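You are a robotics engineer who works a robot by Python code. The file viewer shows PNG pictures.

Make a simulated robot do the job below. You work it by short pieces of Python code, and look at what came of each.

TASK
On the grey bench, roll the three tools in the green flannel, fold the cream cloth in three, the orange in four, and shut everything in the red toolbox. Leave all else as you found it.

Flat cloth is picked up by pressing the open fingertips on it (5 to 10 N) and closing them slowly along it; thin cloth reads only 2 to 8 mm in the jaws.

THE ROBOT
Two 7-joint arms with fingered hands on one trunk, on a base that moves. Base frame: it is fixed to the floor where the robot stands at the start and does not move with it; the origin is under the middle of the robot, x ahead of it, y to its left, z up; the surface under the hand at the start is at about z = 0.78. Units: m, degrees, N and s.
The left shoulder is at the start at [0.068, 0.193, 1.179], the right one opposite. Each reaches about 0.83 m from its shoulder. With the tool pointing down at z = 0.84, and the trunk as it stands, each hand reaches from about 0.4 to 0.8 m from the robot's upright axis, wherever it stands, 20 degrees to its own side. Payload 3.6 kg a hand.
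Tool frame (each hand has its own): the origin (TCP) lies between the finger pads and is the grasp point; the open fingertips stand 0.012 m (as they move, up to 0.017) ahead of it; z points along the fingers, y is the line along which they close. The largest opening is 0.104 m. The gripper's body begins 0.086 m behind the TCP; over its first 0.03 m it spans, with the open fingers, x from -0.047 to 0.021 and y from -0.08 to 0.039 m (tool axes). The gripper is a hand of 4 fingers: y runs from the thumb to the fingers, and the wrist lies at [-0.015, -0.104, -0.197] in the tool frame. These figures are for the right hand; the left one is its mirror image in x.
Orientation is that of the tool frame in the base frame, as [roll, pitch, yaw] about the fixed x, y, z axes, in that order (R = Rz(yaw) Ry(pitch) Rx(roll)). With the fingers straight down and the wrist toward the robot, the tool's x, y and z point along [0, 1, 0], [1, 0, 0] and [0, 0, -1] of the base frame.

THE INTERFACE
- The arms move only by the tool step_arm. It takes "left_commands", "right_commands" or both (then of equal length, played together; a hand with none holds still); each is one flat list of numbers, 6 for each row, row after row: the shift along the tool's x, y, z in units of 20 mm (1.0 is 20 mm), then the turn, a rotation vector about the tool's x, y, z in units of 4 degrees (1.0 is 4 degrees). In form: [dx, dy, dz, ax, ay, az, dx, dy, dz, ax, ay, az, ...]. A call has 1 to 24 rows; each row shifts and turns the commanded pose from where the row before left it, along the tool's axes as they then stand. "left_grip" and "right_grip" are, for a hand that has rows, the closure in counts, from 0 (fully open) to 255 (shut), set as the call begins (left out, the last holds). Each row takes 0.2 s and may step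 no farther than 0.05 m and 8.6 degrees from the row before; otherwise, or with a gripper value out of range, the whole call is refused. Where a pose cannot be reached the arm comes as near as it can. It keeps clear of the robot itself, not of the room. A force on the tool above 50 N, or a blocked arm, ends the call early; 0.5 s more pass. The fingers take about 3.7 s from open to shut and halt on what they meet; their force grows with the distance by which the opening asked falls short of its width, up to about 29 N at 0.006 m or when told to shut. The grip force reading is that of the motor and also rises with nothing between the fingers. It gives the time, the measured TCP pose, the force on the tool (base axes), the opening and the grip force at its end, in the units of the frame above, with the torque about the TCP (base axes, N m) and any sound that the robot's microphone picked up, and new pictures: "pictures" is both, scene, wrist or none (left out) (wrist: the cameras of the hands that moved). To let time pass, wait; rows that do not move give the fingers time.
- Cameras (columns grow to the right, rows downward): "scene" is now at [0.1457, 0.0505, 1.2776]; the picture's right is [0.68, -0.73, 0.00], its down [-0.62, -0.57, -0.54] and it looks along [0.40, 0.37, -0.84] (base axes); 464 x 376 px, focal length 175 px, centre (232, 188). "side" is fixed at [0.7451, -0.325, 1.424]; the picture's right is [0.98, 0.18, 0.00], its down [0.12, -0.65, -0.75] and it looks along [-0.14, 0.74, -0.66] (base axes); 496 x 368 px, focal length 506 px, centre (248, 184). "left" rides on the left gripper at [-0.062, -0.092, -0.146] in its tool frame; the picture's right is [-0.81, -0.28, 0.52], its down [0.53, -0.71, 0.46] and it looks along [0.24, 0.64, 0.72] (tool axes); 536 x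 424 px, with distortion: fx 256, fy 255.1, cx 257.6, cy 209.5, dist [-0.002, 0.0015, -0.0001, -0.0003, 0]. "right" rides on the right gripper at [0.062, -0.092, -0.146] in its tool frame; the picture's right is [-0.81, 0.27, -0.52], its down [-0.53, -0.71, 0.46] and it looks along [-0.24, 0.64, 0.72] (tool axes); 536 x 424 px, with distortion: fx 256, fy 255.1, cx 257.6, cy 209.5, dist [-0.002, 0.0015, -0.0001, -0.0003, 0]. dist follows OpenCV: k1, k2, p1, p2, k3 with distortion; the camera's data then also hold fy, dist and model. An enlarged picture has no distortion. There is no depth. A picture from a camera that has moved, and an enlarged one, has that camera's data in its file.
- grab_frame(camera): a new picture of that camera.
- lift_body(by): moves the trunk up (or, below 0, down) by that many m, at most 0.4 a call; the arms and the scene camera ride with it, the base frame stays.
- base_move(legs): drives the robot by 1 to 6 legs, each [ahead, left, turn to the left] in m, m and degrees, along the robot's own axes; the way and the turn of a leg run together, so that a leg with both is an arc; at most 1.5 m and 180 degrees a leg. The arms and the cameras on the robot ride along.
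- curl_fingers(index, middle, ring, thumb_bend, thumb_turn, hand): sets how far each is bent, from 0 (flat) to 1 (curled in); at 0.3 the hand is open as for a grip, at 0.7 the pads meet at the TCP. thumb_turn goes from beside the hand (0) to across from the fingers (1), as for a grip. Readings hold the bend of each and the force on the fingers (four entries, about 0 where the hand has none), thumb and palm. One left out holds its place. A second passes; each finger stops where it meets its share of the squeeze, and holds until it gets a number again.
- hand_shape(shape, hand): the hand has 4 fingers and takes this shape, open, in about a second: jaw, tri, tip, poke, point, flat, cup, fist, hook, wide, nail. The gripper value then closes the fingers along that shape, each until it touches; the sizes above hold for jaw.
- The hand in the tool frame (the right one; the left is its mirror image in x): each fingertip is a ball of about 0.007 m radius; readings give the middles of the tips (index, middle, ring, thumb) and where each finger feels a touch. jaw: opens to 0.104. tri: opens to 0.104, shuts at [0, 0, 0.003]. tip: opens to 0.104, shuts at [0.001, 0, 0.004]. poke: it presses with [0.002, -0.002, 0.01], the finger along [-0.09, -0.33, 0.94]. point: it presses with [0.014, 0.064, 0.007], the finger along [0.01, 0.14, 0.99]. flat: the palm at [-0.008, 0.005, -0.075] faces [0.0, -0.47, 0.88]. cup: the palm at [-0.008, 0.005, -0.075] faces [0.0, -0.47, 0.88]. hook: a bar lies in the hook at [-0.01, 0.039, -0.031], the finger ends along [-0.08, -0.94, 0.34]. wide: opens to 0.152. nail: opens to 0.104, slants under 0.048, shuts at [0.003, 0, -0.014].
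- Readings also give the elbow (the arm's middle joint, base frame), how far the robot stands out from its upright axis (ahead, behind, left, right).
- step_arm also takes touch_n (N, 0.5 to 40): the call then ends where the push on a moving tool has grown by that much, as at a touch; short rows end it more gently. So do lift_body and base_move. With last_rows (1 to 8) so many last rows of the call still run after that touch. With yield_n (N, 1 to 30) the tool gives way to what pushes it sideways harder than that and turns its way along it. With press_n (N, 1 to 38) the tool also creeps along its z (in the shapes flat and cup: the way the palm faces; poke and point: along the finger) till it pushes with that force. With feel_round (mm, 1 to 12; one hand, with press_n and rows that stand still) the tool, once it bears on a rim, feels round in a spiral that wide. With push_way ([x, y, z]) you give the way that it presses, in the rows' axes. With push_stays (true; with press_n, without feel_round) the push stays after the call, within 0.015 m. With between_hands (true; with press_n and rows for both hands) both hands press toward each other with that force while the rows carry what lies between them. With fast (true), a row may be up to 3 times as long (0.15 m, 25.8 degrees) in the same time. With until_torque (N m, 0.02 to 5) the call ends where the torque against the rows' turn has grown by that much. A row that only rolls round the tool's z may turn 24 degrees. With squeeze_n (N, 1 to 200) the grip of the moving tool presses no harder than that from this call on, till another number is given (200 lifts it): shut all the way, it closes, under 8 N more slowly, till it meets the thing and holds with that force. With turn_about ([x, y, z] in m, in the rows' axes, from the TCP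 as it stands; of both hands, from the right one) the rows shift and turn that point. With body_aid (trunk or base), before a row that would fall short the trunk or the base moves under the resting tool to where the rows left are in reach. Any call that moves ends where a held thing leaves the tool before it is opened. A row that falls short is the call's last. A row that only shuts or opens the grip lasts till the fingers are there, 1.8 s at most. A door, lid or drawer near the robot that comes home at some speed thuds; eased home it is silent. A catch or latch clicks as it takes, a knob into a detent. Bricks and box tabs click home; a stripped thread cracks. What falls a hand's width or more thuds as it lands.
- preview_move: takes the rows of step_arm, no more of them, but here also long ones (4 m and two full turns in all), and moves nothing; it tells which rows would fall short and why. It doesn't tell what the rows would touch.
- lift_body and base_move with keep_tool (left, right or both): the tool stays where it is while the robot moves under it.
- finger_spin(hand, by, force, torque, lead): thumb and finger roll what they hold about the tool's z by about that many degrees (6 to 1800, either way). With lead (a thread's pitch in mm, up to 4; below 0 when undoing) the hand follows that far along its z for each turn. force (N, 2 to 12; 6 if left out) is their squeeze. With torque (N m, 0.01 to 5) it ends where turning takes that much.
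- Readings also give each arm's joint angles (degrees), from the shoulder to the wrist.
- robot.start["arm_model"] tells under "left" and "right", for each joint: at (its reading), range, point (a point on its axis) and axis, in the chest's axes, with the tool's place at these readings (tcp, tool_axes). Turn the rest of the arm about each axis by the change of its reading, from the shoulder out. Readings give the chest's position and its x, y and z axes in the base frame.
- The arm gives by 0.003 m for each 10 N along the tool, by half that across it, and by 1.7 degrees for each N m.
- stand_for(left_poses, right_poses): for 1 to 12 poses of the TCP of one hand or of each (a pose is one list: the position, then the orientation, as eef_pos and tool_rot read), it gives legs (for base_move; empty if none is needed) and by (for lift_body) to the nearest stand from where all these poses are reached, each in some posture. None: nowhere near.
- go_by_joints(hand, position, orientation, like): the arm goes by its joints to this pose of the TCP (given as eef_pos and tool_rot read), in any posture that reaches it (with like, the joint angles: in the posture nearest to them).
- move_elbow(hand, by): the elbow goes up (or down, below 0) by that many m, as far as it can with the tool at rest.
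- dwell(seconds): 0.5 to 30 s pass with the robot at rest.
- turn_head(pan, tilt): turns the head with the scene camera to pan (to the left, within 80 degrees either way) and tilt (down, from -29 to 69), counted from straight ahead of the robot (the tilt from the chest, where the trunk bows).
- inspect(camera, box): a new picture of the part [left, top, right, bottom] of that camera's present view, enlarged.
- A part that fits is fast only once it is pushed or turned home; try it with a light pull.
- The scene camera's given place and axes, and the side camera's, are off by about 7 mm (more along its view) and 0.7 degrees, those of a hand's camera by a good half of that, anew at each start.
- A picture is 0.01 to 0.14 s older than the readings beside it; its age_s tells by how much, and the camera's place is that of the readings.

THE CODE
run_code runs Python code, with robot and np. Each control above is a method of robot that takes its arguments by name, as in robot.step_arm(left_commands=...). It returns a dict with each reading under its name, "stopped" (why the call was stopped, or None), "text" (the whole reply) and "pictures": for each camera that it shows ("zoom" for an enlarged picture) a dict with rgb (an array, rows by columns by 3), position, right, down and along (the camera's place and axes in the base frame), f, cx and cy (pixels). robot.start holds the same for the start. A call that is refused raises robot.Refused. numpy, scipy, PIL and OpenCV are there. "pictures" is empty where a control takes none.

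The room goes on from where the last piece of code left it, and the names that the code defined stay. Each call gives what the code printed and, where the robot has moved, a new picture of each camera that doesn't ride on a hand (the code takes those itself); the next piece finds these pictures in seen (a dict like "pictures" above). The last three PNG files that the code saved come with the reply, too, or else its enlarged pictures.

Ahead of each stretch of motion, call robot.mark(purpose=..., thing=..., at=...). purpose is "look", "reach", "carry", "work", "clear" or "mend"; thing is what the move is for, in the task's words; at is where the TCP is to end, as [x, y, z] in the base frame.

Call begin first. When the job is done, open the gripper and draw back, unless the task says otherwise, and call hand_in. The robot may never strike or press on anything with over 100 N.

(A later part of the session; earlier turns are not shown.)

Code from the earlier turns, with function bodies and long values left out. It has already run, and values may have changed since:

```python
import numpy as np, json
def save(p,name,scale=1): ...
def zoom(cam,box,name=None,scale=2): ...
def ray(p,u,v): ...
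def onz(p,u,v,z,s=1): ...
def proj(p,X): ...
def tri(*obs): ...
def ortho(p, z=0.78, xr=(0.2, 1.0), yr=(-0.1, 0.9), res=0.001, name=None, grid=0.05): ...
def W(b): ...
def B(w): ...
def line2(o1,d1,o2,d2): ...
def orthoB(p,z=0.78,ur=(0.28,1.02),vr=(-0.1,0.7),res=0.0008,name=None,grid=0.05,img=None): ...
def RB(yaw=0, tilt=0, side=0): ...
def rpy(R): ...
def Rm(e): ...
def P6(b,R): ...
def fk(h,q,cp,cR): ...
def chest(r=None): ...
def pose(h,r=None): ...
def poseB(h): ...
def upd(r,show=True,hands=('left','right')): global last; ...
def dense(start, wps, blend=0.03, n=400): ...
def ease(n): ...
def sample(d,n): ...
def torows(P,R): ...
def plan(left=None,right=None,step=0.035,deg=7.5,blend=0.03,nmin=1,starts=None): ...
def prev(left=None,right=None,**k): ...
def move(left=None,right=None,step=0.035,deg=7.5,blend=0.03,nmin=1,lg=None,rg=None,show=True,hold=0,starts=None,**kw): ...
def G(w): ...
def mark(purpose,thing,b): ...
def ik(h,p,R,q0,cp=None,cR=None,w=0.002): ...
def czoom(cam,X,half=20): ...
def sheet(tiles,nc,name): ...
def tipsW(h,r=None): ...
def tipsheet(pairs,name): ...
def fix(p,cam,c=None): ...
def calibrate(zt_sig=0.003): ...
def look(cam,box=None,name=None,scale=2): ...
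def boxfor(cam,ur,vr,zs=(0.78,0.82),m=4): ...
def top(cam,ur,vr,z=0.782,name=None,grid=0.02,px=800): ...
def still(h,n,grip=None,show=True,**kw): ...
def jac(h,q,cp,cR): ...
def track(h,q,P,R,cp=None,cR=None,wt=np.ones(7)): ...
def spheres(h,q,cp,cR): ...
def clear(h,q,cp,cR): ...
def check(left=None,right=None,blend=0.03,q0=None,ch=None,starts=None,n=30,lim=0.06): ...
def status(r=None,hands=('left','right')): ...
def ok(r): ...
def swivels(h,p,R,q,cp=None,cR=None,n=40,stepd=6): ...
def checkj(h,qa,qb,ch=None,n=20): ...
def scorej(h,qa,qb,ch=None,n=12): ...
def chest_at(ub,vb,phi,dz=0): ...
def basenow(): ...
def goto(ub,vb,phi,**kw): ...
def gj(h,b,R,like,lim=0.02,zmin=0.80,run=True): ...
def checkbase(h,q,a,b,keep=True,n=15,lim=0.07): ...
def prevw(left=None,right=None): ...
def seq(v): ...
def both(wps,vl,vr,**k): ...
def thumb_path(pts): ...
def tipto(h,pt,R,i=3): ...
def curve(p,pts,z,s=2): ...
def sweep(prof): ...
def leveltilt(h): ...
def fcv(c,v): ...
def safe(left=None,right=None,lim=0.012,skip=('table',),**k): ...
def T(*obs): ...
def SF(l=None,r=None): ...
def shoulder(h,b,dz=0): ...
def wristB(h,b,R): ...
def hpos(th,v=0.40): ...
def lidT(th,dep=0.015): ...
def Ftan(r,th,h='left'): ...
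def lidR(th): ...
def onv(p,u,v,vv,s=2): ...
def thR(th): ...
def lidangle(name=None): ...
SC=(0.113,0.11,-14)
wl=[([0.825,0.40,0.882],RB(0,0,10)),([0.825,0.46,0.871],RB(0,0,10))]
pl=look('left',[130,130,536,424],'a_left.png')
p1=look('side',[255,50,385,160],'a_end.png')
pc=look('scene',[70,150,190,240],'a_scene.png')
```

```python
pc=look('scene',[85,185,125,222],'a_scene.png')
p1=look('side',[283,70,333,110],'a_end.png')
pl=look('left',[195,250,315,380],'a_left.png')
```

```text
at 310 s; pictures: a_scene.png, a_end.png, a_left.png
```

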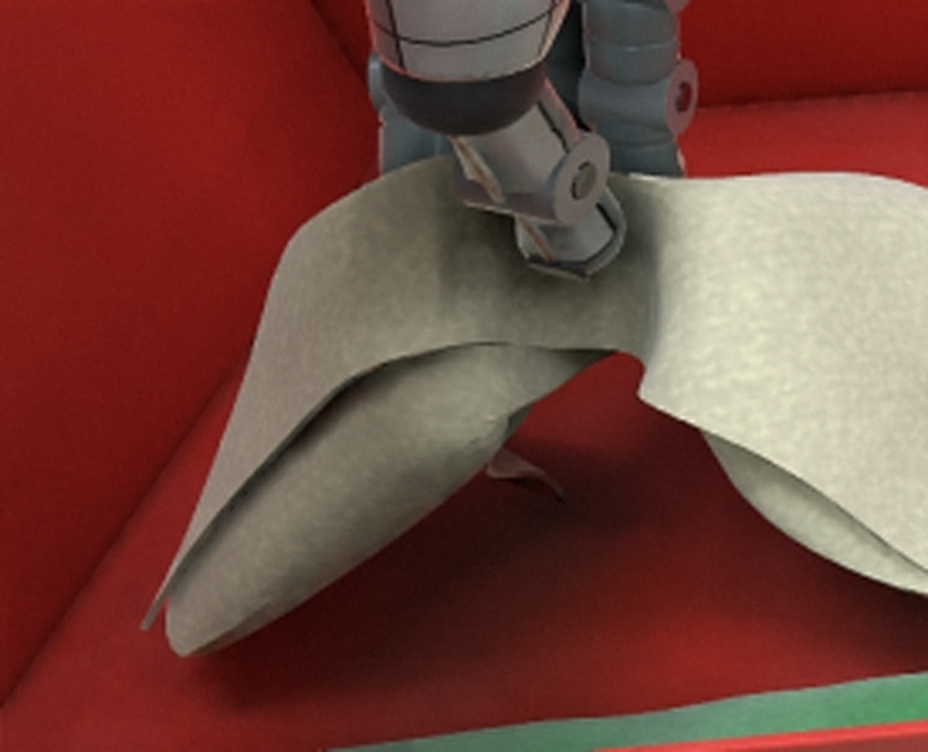

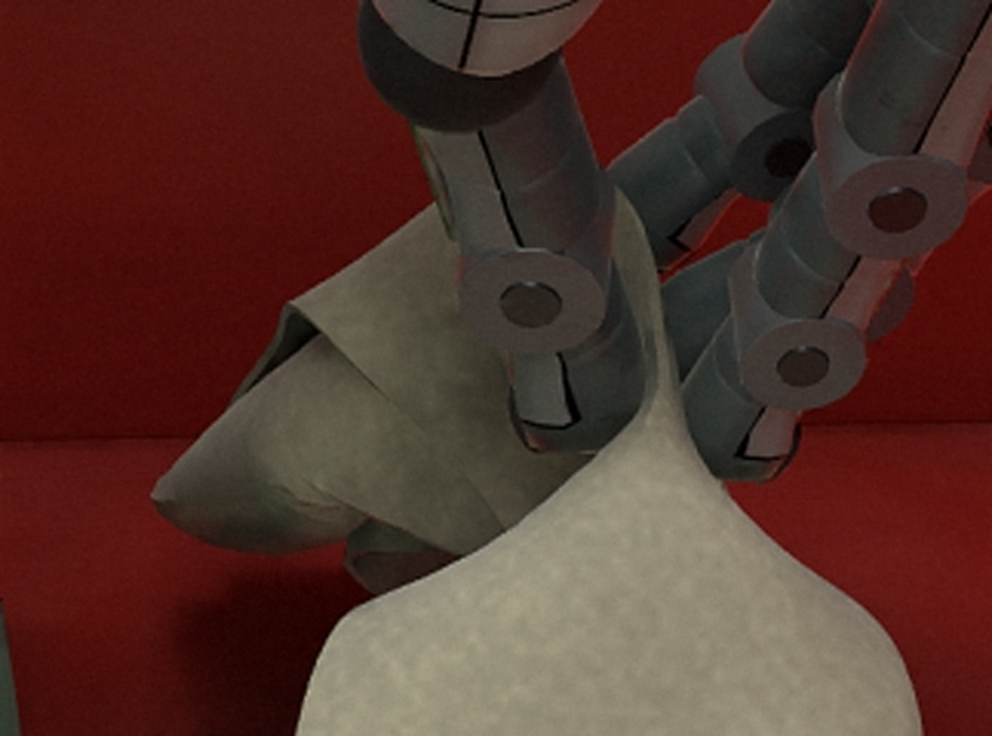

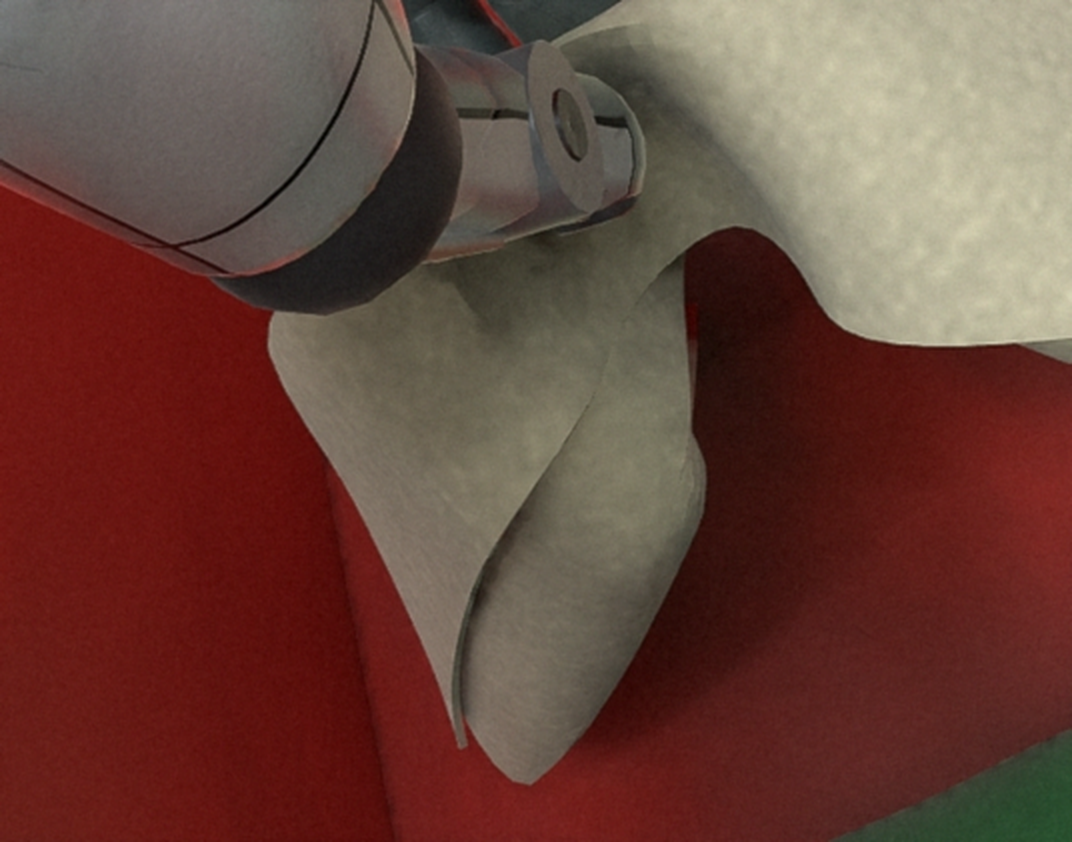

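```python
wl=[([0.825,0.458,0.879],RB(0,0,11)),([0.825,0.44,0.872],RB(0,0,11)),([0.825,0.405,0.856],RB(0,0,10))]
r=safe(left=wl,step=0.008,blend=0.005)
pc=look('scene',[85,175,165,235],'a_scene.png')
p1=look('side',[255,50,385,160],'a_end.png')
pl=look('left',[130,130,536,424],'a_left.png')
```

```text
12 rows
t 313.1 stopped: None 
  left B [0.8247 0.4051 0.8561] y [ 1. -0. -0.] z [-0.    0.18 -0.98] F [-0.8  0.4  0.1] w 0.0 gf 15.1 ff [0.0, 0.1, 0.0, 0.0, 0.0, 0.1]
      q [65.8, 42.4, -17.0, 70.2, 27.9, -68.5, 10.8] elbow [0.439 0.43  1.01 ]
at 314 s; pictures: scene, side, a_scene.png, a_end.png, a_left.png
```

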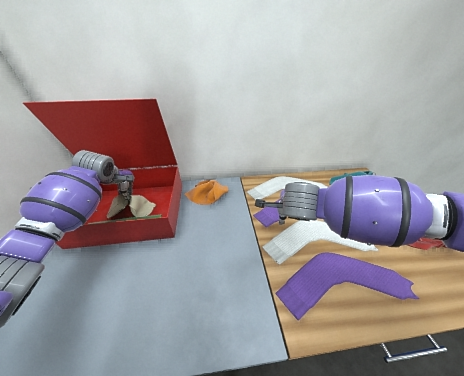

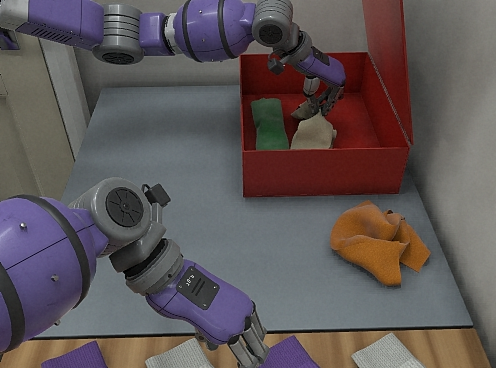

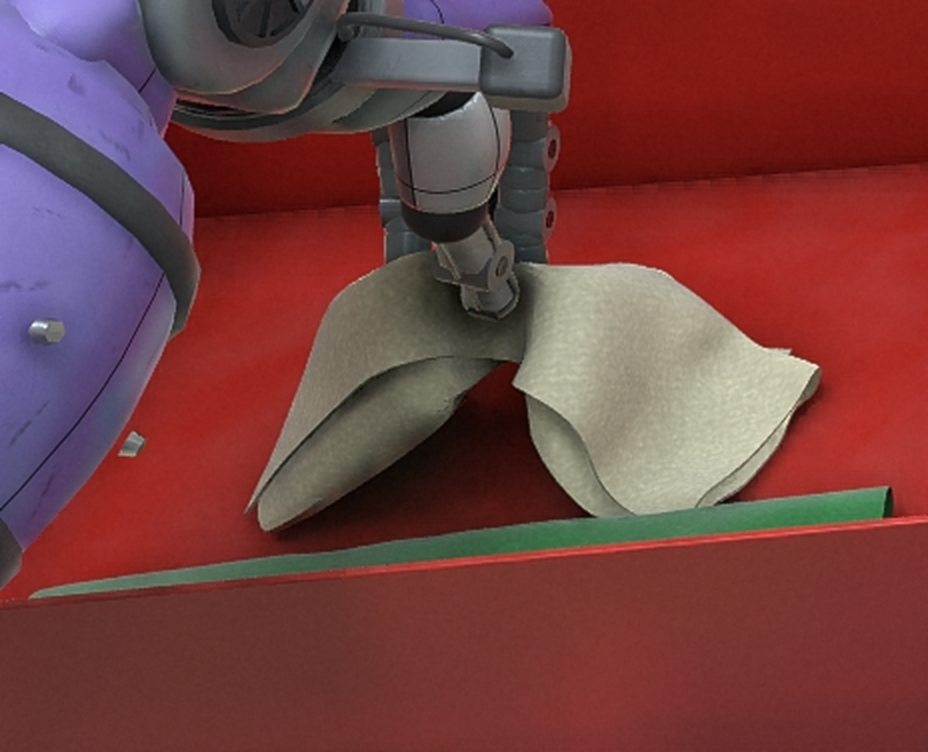

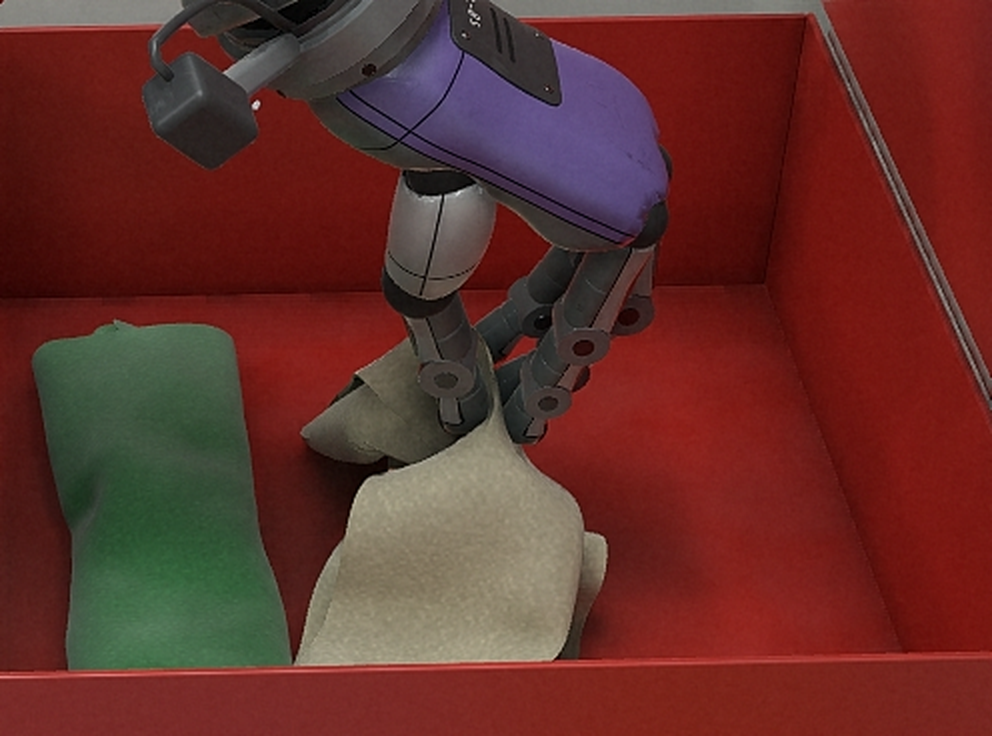

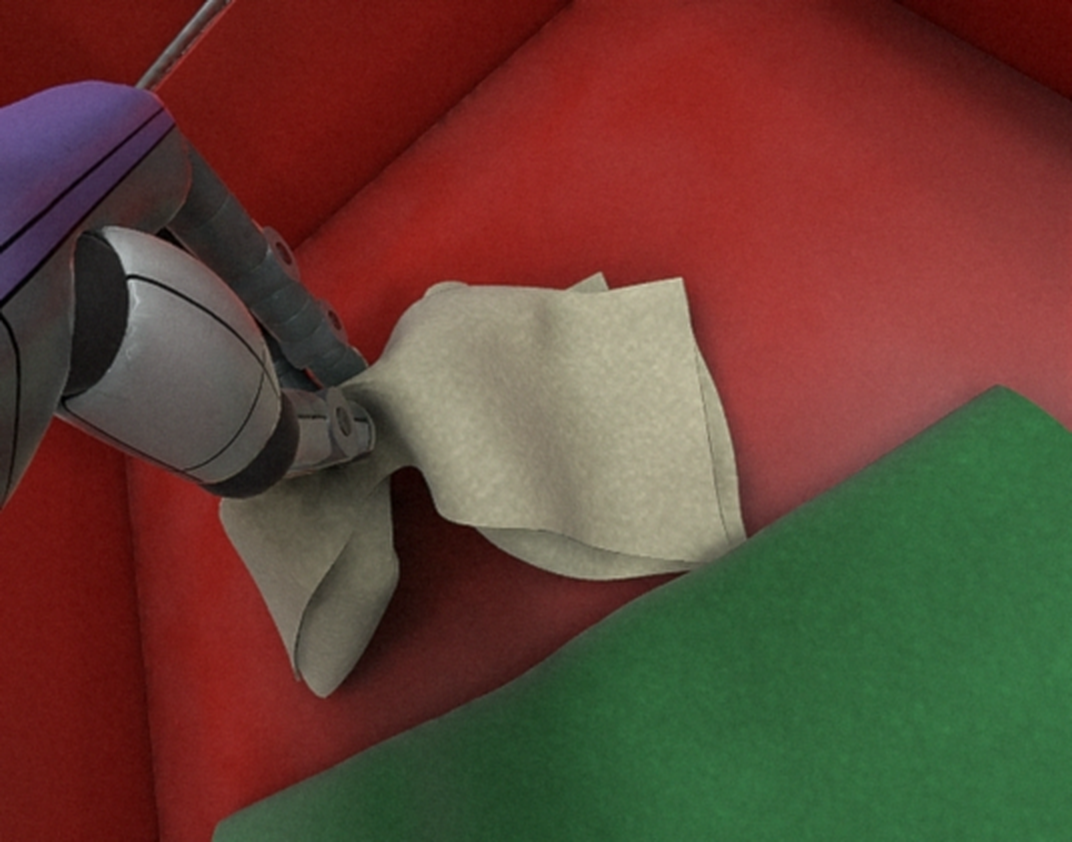

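```python
wl=[([0.835,0.400,0.84],RB(0,0,8)),([0.838,0.403,0.822],RB(0,0,4))]
r=safe(left=wl,step=0.008,blend=0.005)
pc=look('scene',[85,175,165,235],'a_scene.png')
p1=look('side',[255,50,385,160],'a_end.png')
pl=look('left',[130,130,536,424],'a_left.png')
```

```text
7 rows
t 315.2 stopped: None 
  left B [0.839  0.4024 0.8221] y [ 1. -0.  0.] z [ 0.    0.07 -1.  ] F [-0.6  0.   0.8] w 0.0 gf 14.6 ff [0.1, 0.0, 0.0, 0.1, 0.0, 0.0]
      q [67.1, 39.5, -15.4, 59.6, 32.5, -60.3, 6.2] elbow [0.445 0.416 1.007]
at 315 s; pictures: scene, side, a_scene.png, a_end.png, a_left.png
```

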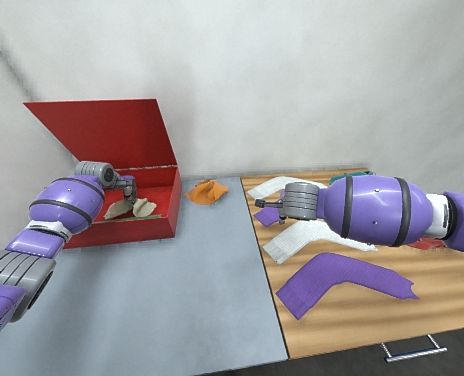

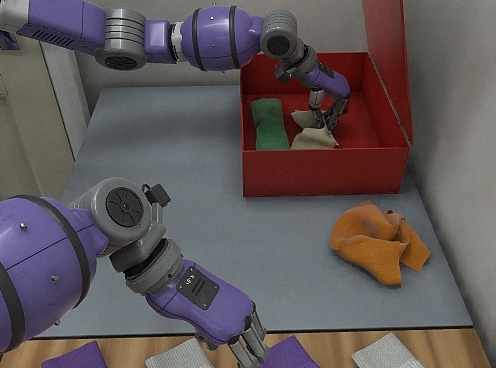

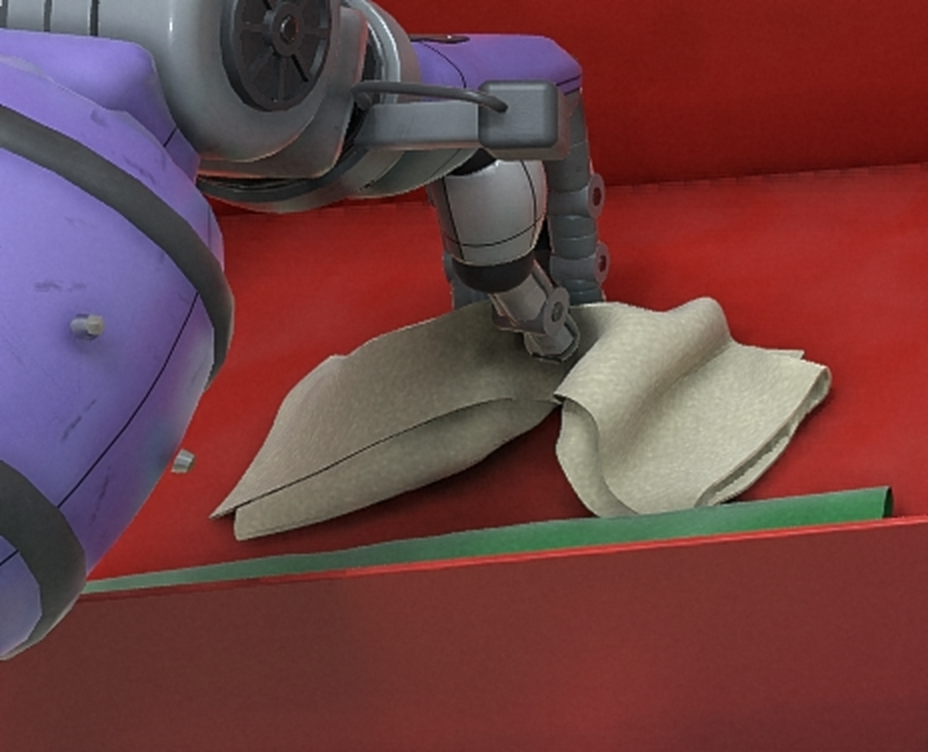

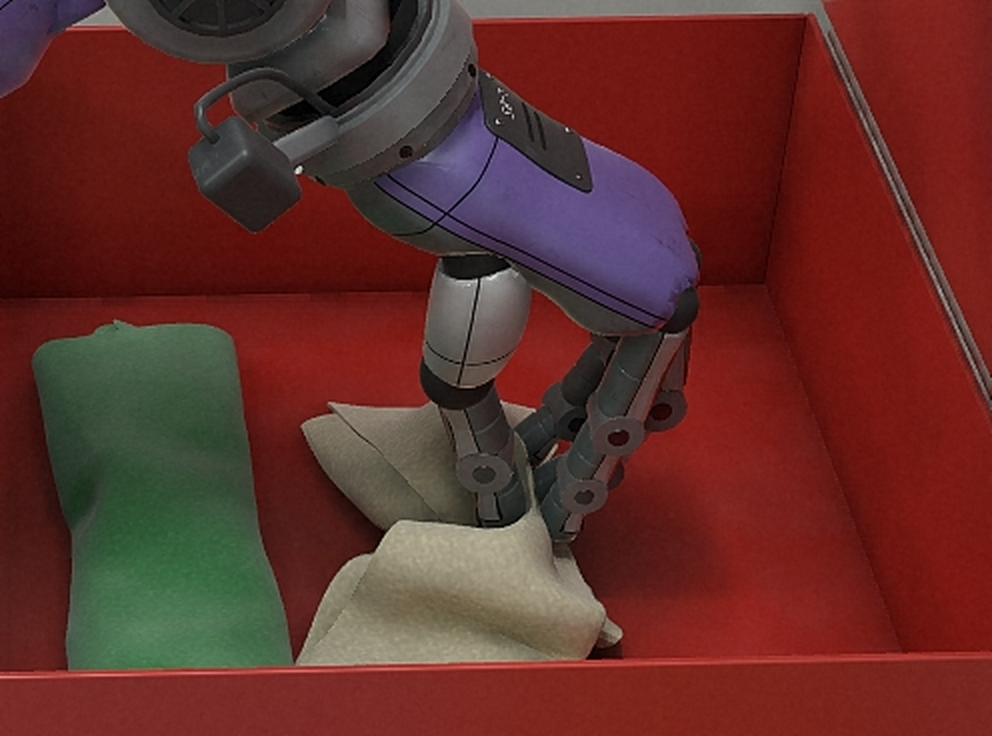

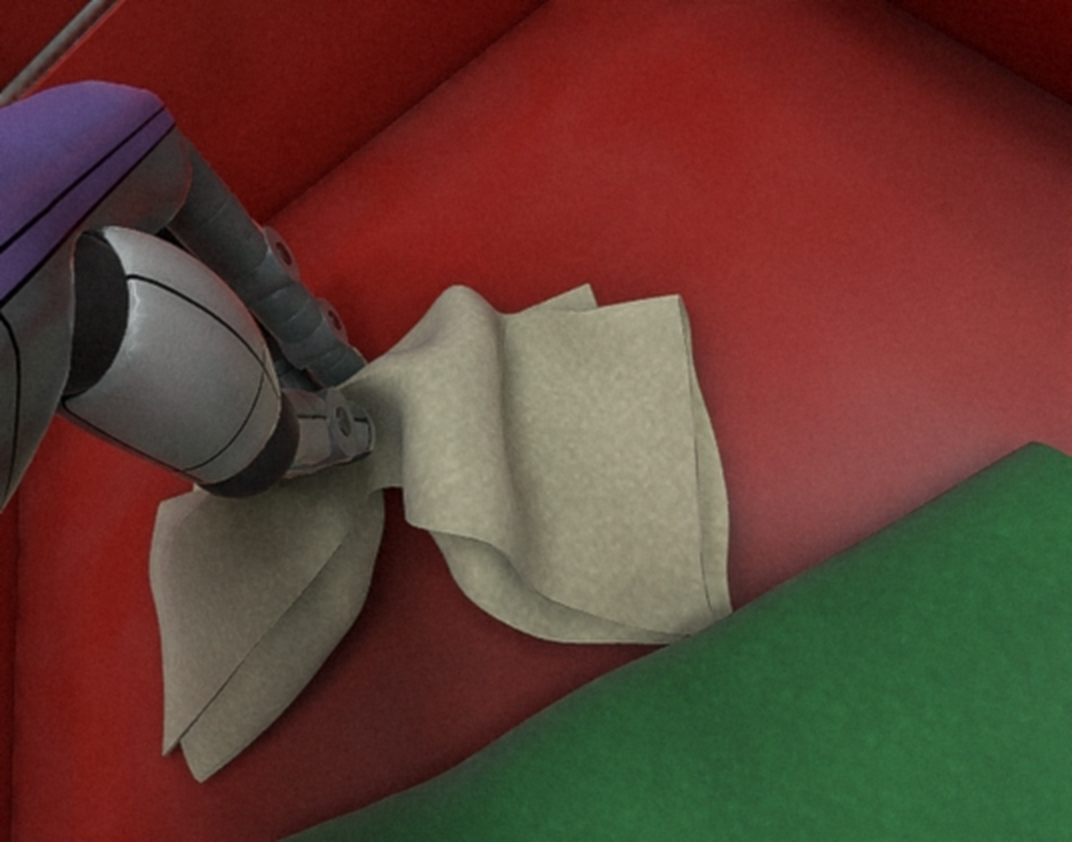

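```python
wl=[([0.84,0.43,0.813],RB(0,0,2)),([0.84,0.443,0.804],RB(0,0.5,0))]
r=safe(left=wl,step=0.008,blend=0.005)
pc=look('scene',[75,175,165,235],'a_scene.png')
p1=look('side',[255,50,385,160],'a_end.png')
pl=look('left',[110,130,536,424],'a_left.png')
```

```text
8 rows
t 317.3 stopped: None 
  left B [0.8398 0.4426 0.8048] y [1.   0.   0.01] z [ 0.01 -0.01 -1.  ] F [-0.9 -0.2  2.3] w 0.0 gf 15.4 ff [0.0, 0.0, 0.1, 0.1, 0.1, 0.1]
      q [68.3, 40.7, -12.0, 48.9, 41.2, -54.4, -4.4] elbow [0.447 0.422 1.015]
at 317 s; pictures: scene, side, a_scene.png, a_end.png, a_left.png
```

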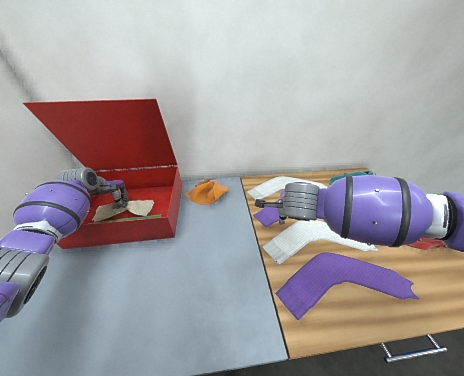

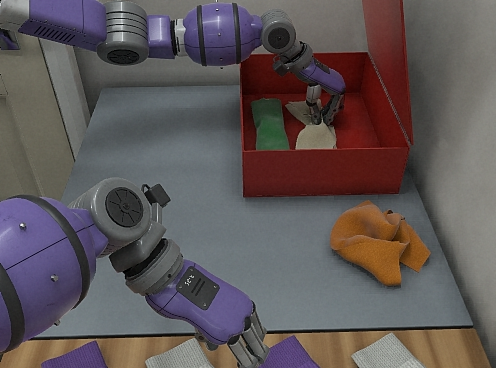

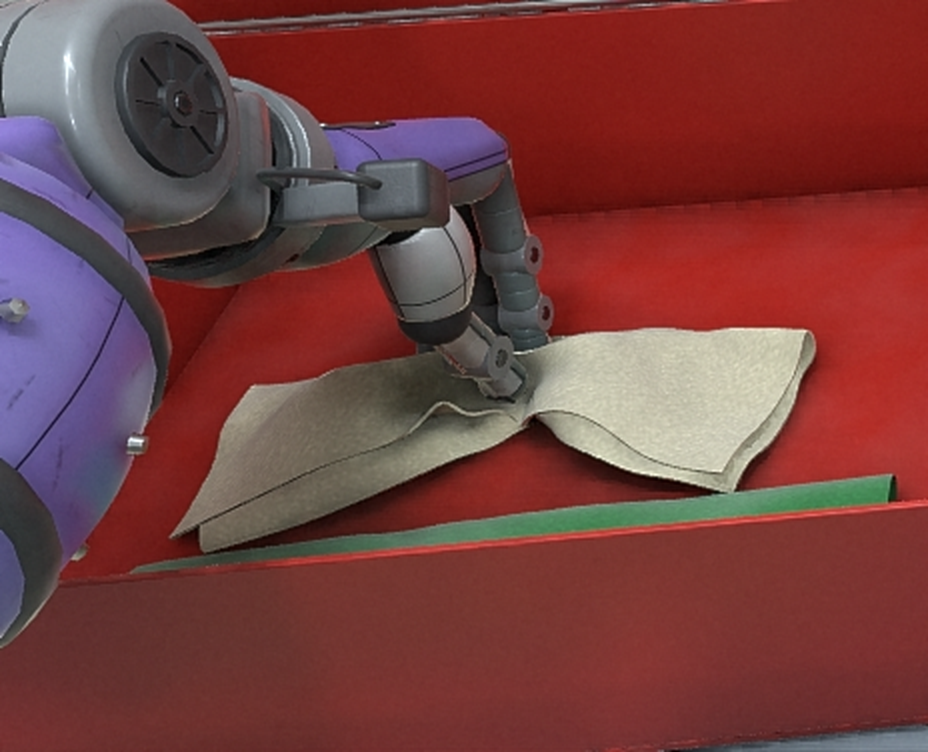

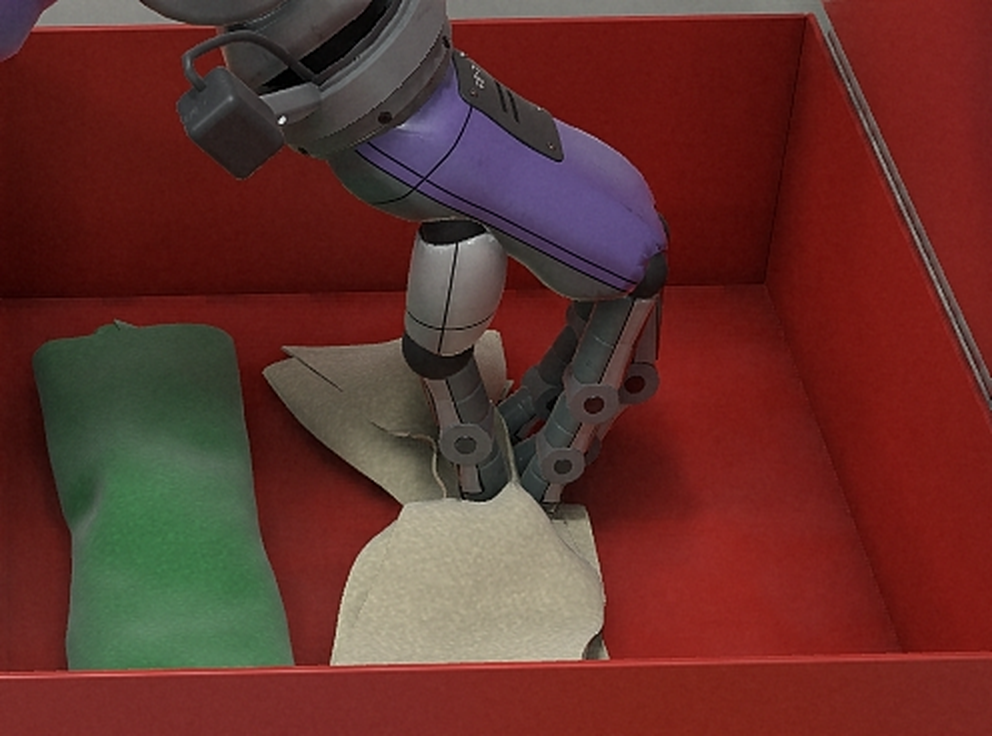

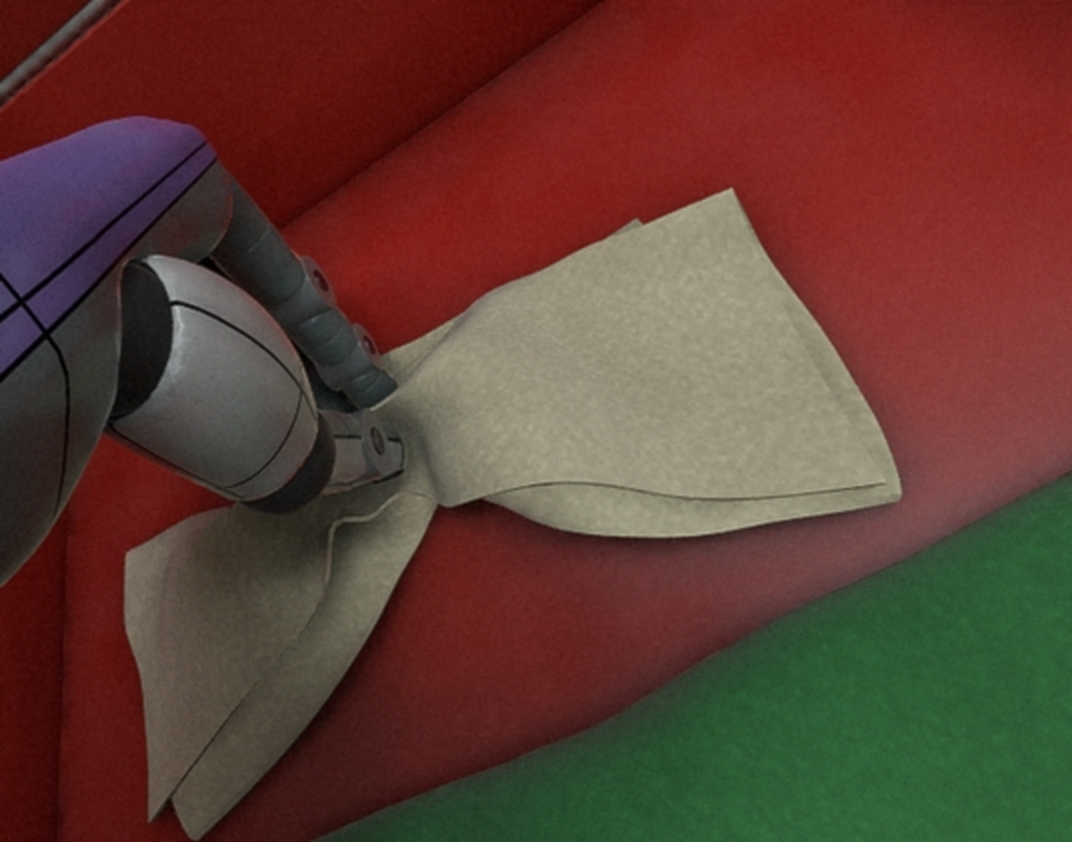

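```python
r=still('left',3,press_n=5)
rows=[0,-0.1,0,0,0,0]*5+[0]*12
r=upd(robot.step_arm(left_commands=rows,left_grip=int(G(0.036)),press_n=5),True,('left',))
print(np.array([B(t) for t in tipsW('left')]).round(4))
pc=look('scene',[75,175,165,235],'a_scene.png')
p1=look('side',[255,50,385,160],'a_end.png')
pl=look('left',[110,130,536,424],'a_left.png')
```

```text
t 318.1 stopped: None 
  left B [0.8397 0.4422 0.8036] y [1.   0.   0.01] z [ 0.01 -0.01 -1.  ] F [-1.  -0.5  4. ] w 0.0 gf 14.9 ff [0.0, 0.0, 0.1, 0.0, 0.1, 0.0]
      q [68.3, 40.6, -12.0, 48.7, 41.1, -54.2, -4.4] elbow [0.447 0.421 1.015]
t 320.0 stopped: None 
  left B [0.8299 0.4427 0.8   ] y [1.   0.   0.01] z [ 0.01 -0.01 -1.  ] F [-0.4  0.2  4.3] w 0.0246 gf 2.4 ff [0.1, 0.0, 0.0, 0.0, 0.0, 0.0]
      q [64.7, 41.7, -11.1, 53.1, 41.2, -54.6, -2.4] elbow [0.435 0.43  1.007]
[[0.8466 0.4363 0.7976]
 [0.8502 0.4541 0.7969]
 [0.8465 0.4697 0.7997]
 [0.8164 0.4424 0.7991]]
at 320 s; pictures: scene, side, a_scene.png, a_end.png, a_left.png
```

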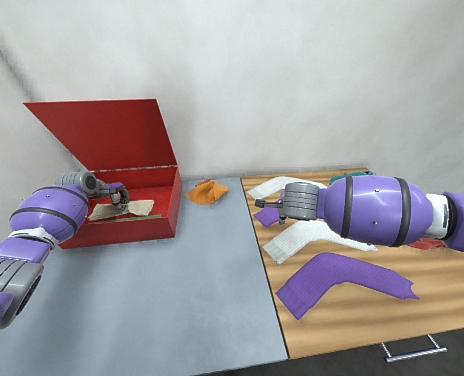

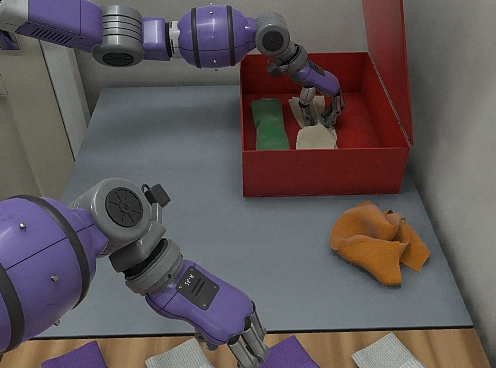

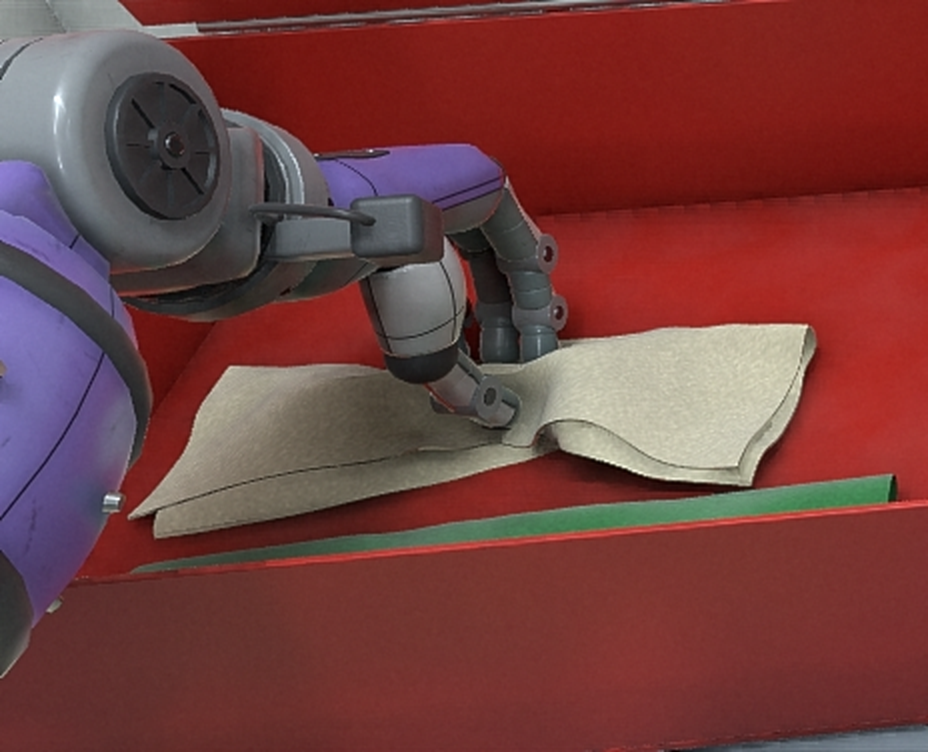

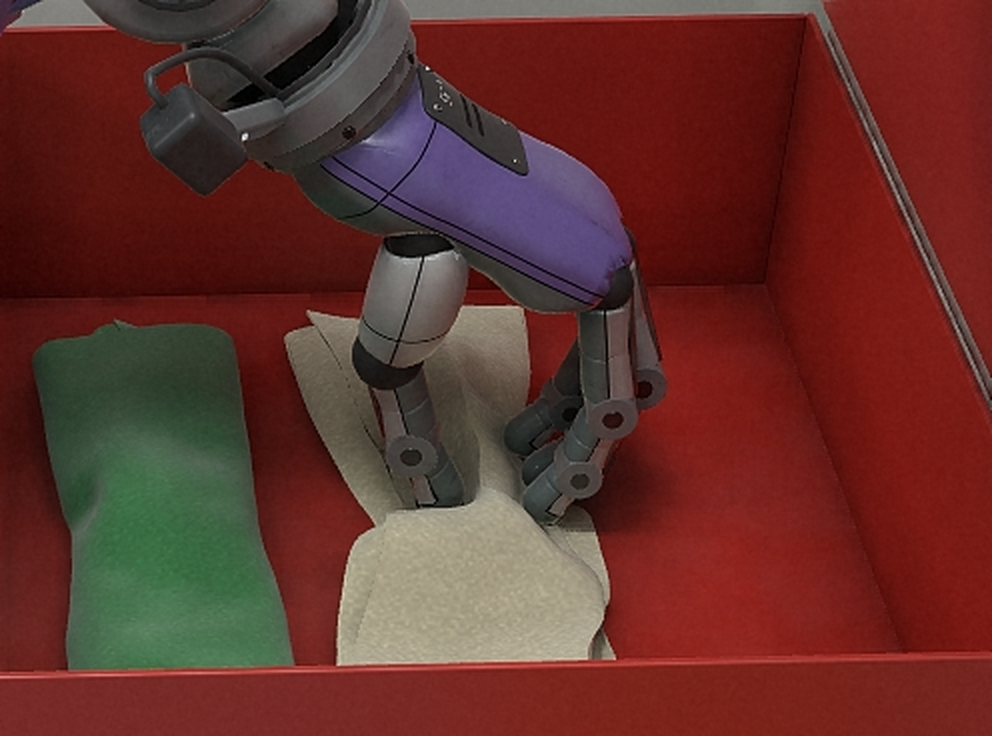

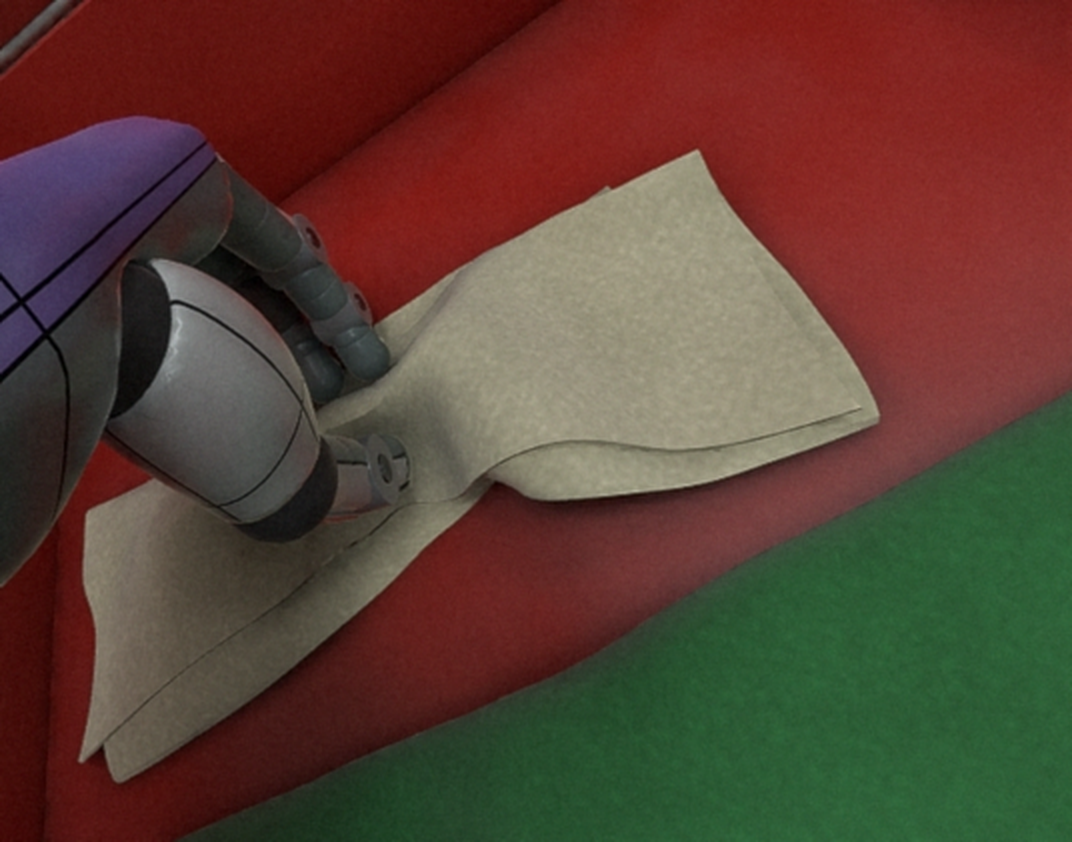

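```python
rows=[0,-0.08,0,0,0,0]*4+[0]*6
r=upd(robot.step_arm(left_commands=rows,left_grip=int(G(0.048)),press_n=4,squeeze_n=200),True,('left',))
print(np.array([B(t) for t in tipsW('left')]).round(4))
pc=look('scene',[75,175,165,235],'a_scene.png')
p1=look('side',[255,50,385,160],'a_end.png')
pl=look('left',[110,130,536,424],'a_left.png')
```

```text
t 321.8 stopped: None 
  left B [0.8227 0.4426 0.7986] y [1.   0.   0.01] z [ 0.01 -0.01 -1.  ] F [-0.4  0.5  1.3] w 0.0367 gf 11.7 ff [0.0, 0.0, 0.0, 0.1, 0.1, 0.0]
      q [62.7, 42.4, -10.6, 55.8, 41.3, -55.5, -1.1] elbow [0.429 0.434 1.003]
[[0.8436 0.4369 0.7956]
 [0.8488 0.4543 0.7954]
 [0.8501 0.4692 0.7991]
 [0.8109 0.4417 0.7992]]
at 323 s; pictures: scene, side, a_scene.png, a_end.png, a_left.png
```

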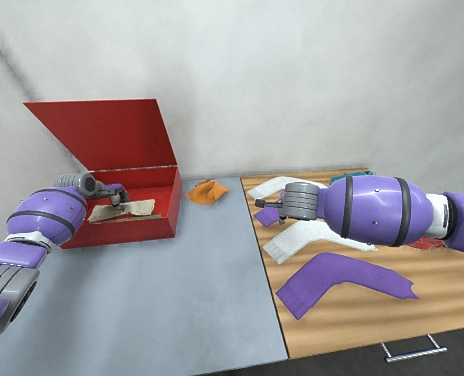

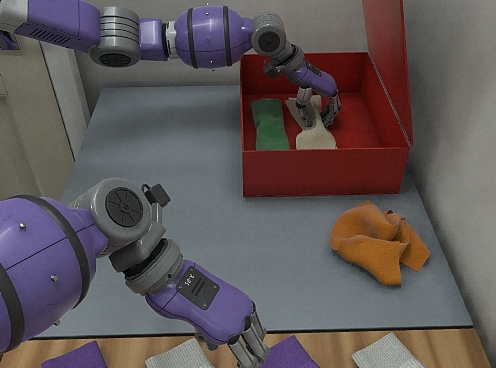

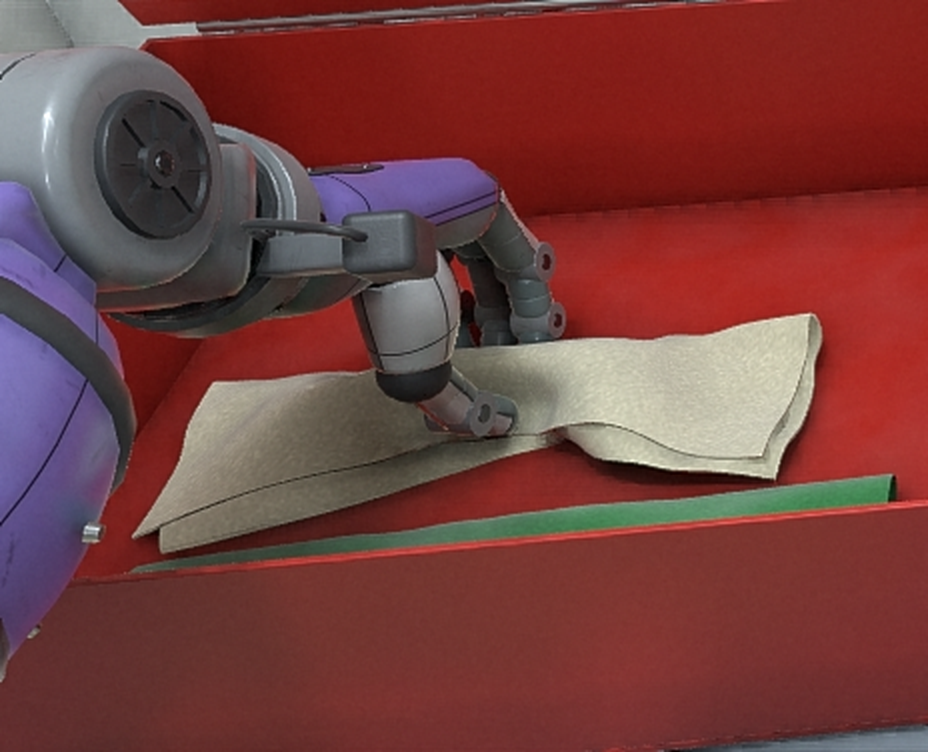

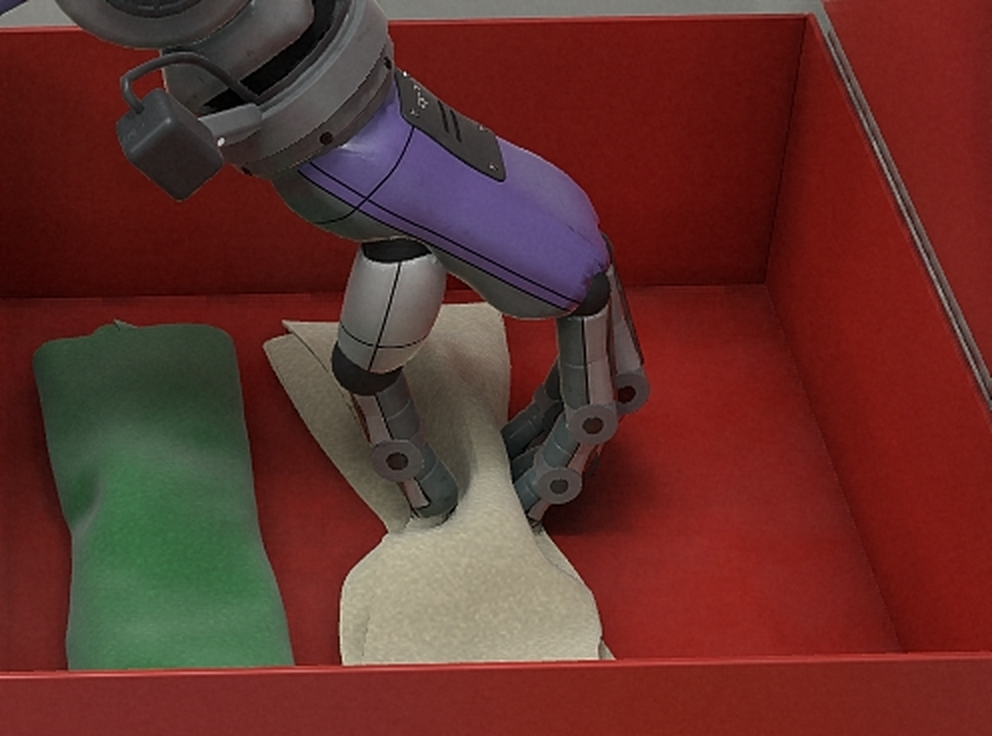

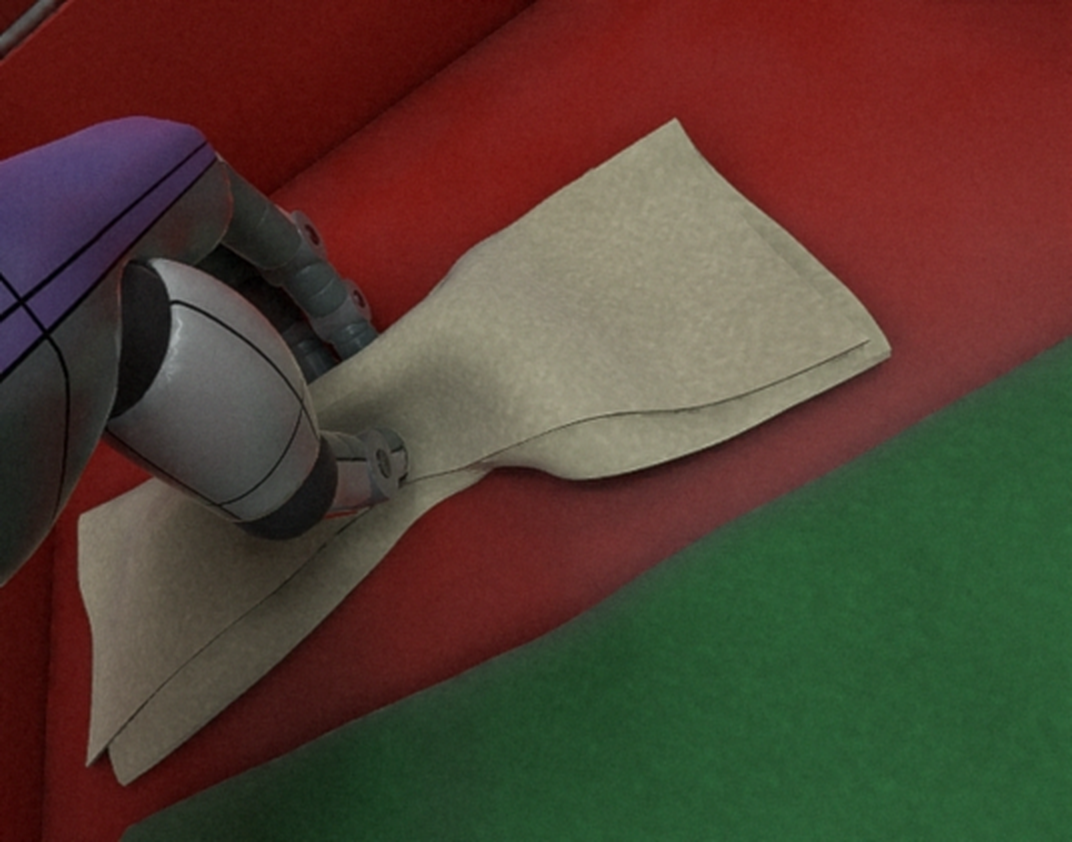

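```python
rows=[0,-0.05,0,0,0,0]*2+[0,0,-0.4,0,0,0]+[0,0,-0.8,0,0,0]*2
r=upd(robot.step_arm(left_commands=rows,left_grip=int(G(0.065))),True,('left',))
pc=look('scene',[75,175,165,235],'a_scene.png')
p1=look('side',[270,85,360,155],'a_end.png')
pl=look('left',[130,170,536,424],'a_left.png')
```

```text
t 324.7 stopped: None 
  left B [0.8204 0.4426 0.838 ] y [1.   0.   0.01] z [ 0.01 -0.01 -1.  ] F [-0.7 -0.1  0. ] w 0.0651 gf 0.1 ff [0.1, 0.1, 0.0, 0.1, 0.0, 0.0]
      q [62.7, 45.0, -9.7, 62.5, 41.5, -61.4, 1.9] elbow [0.426 0.446 1.012]
at 325 s; pictures: scene, side, a_scene.png, a_end.png, a_left.png
```

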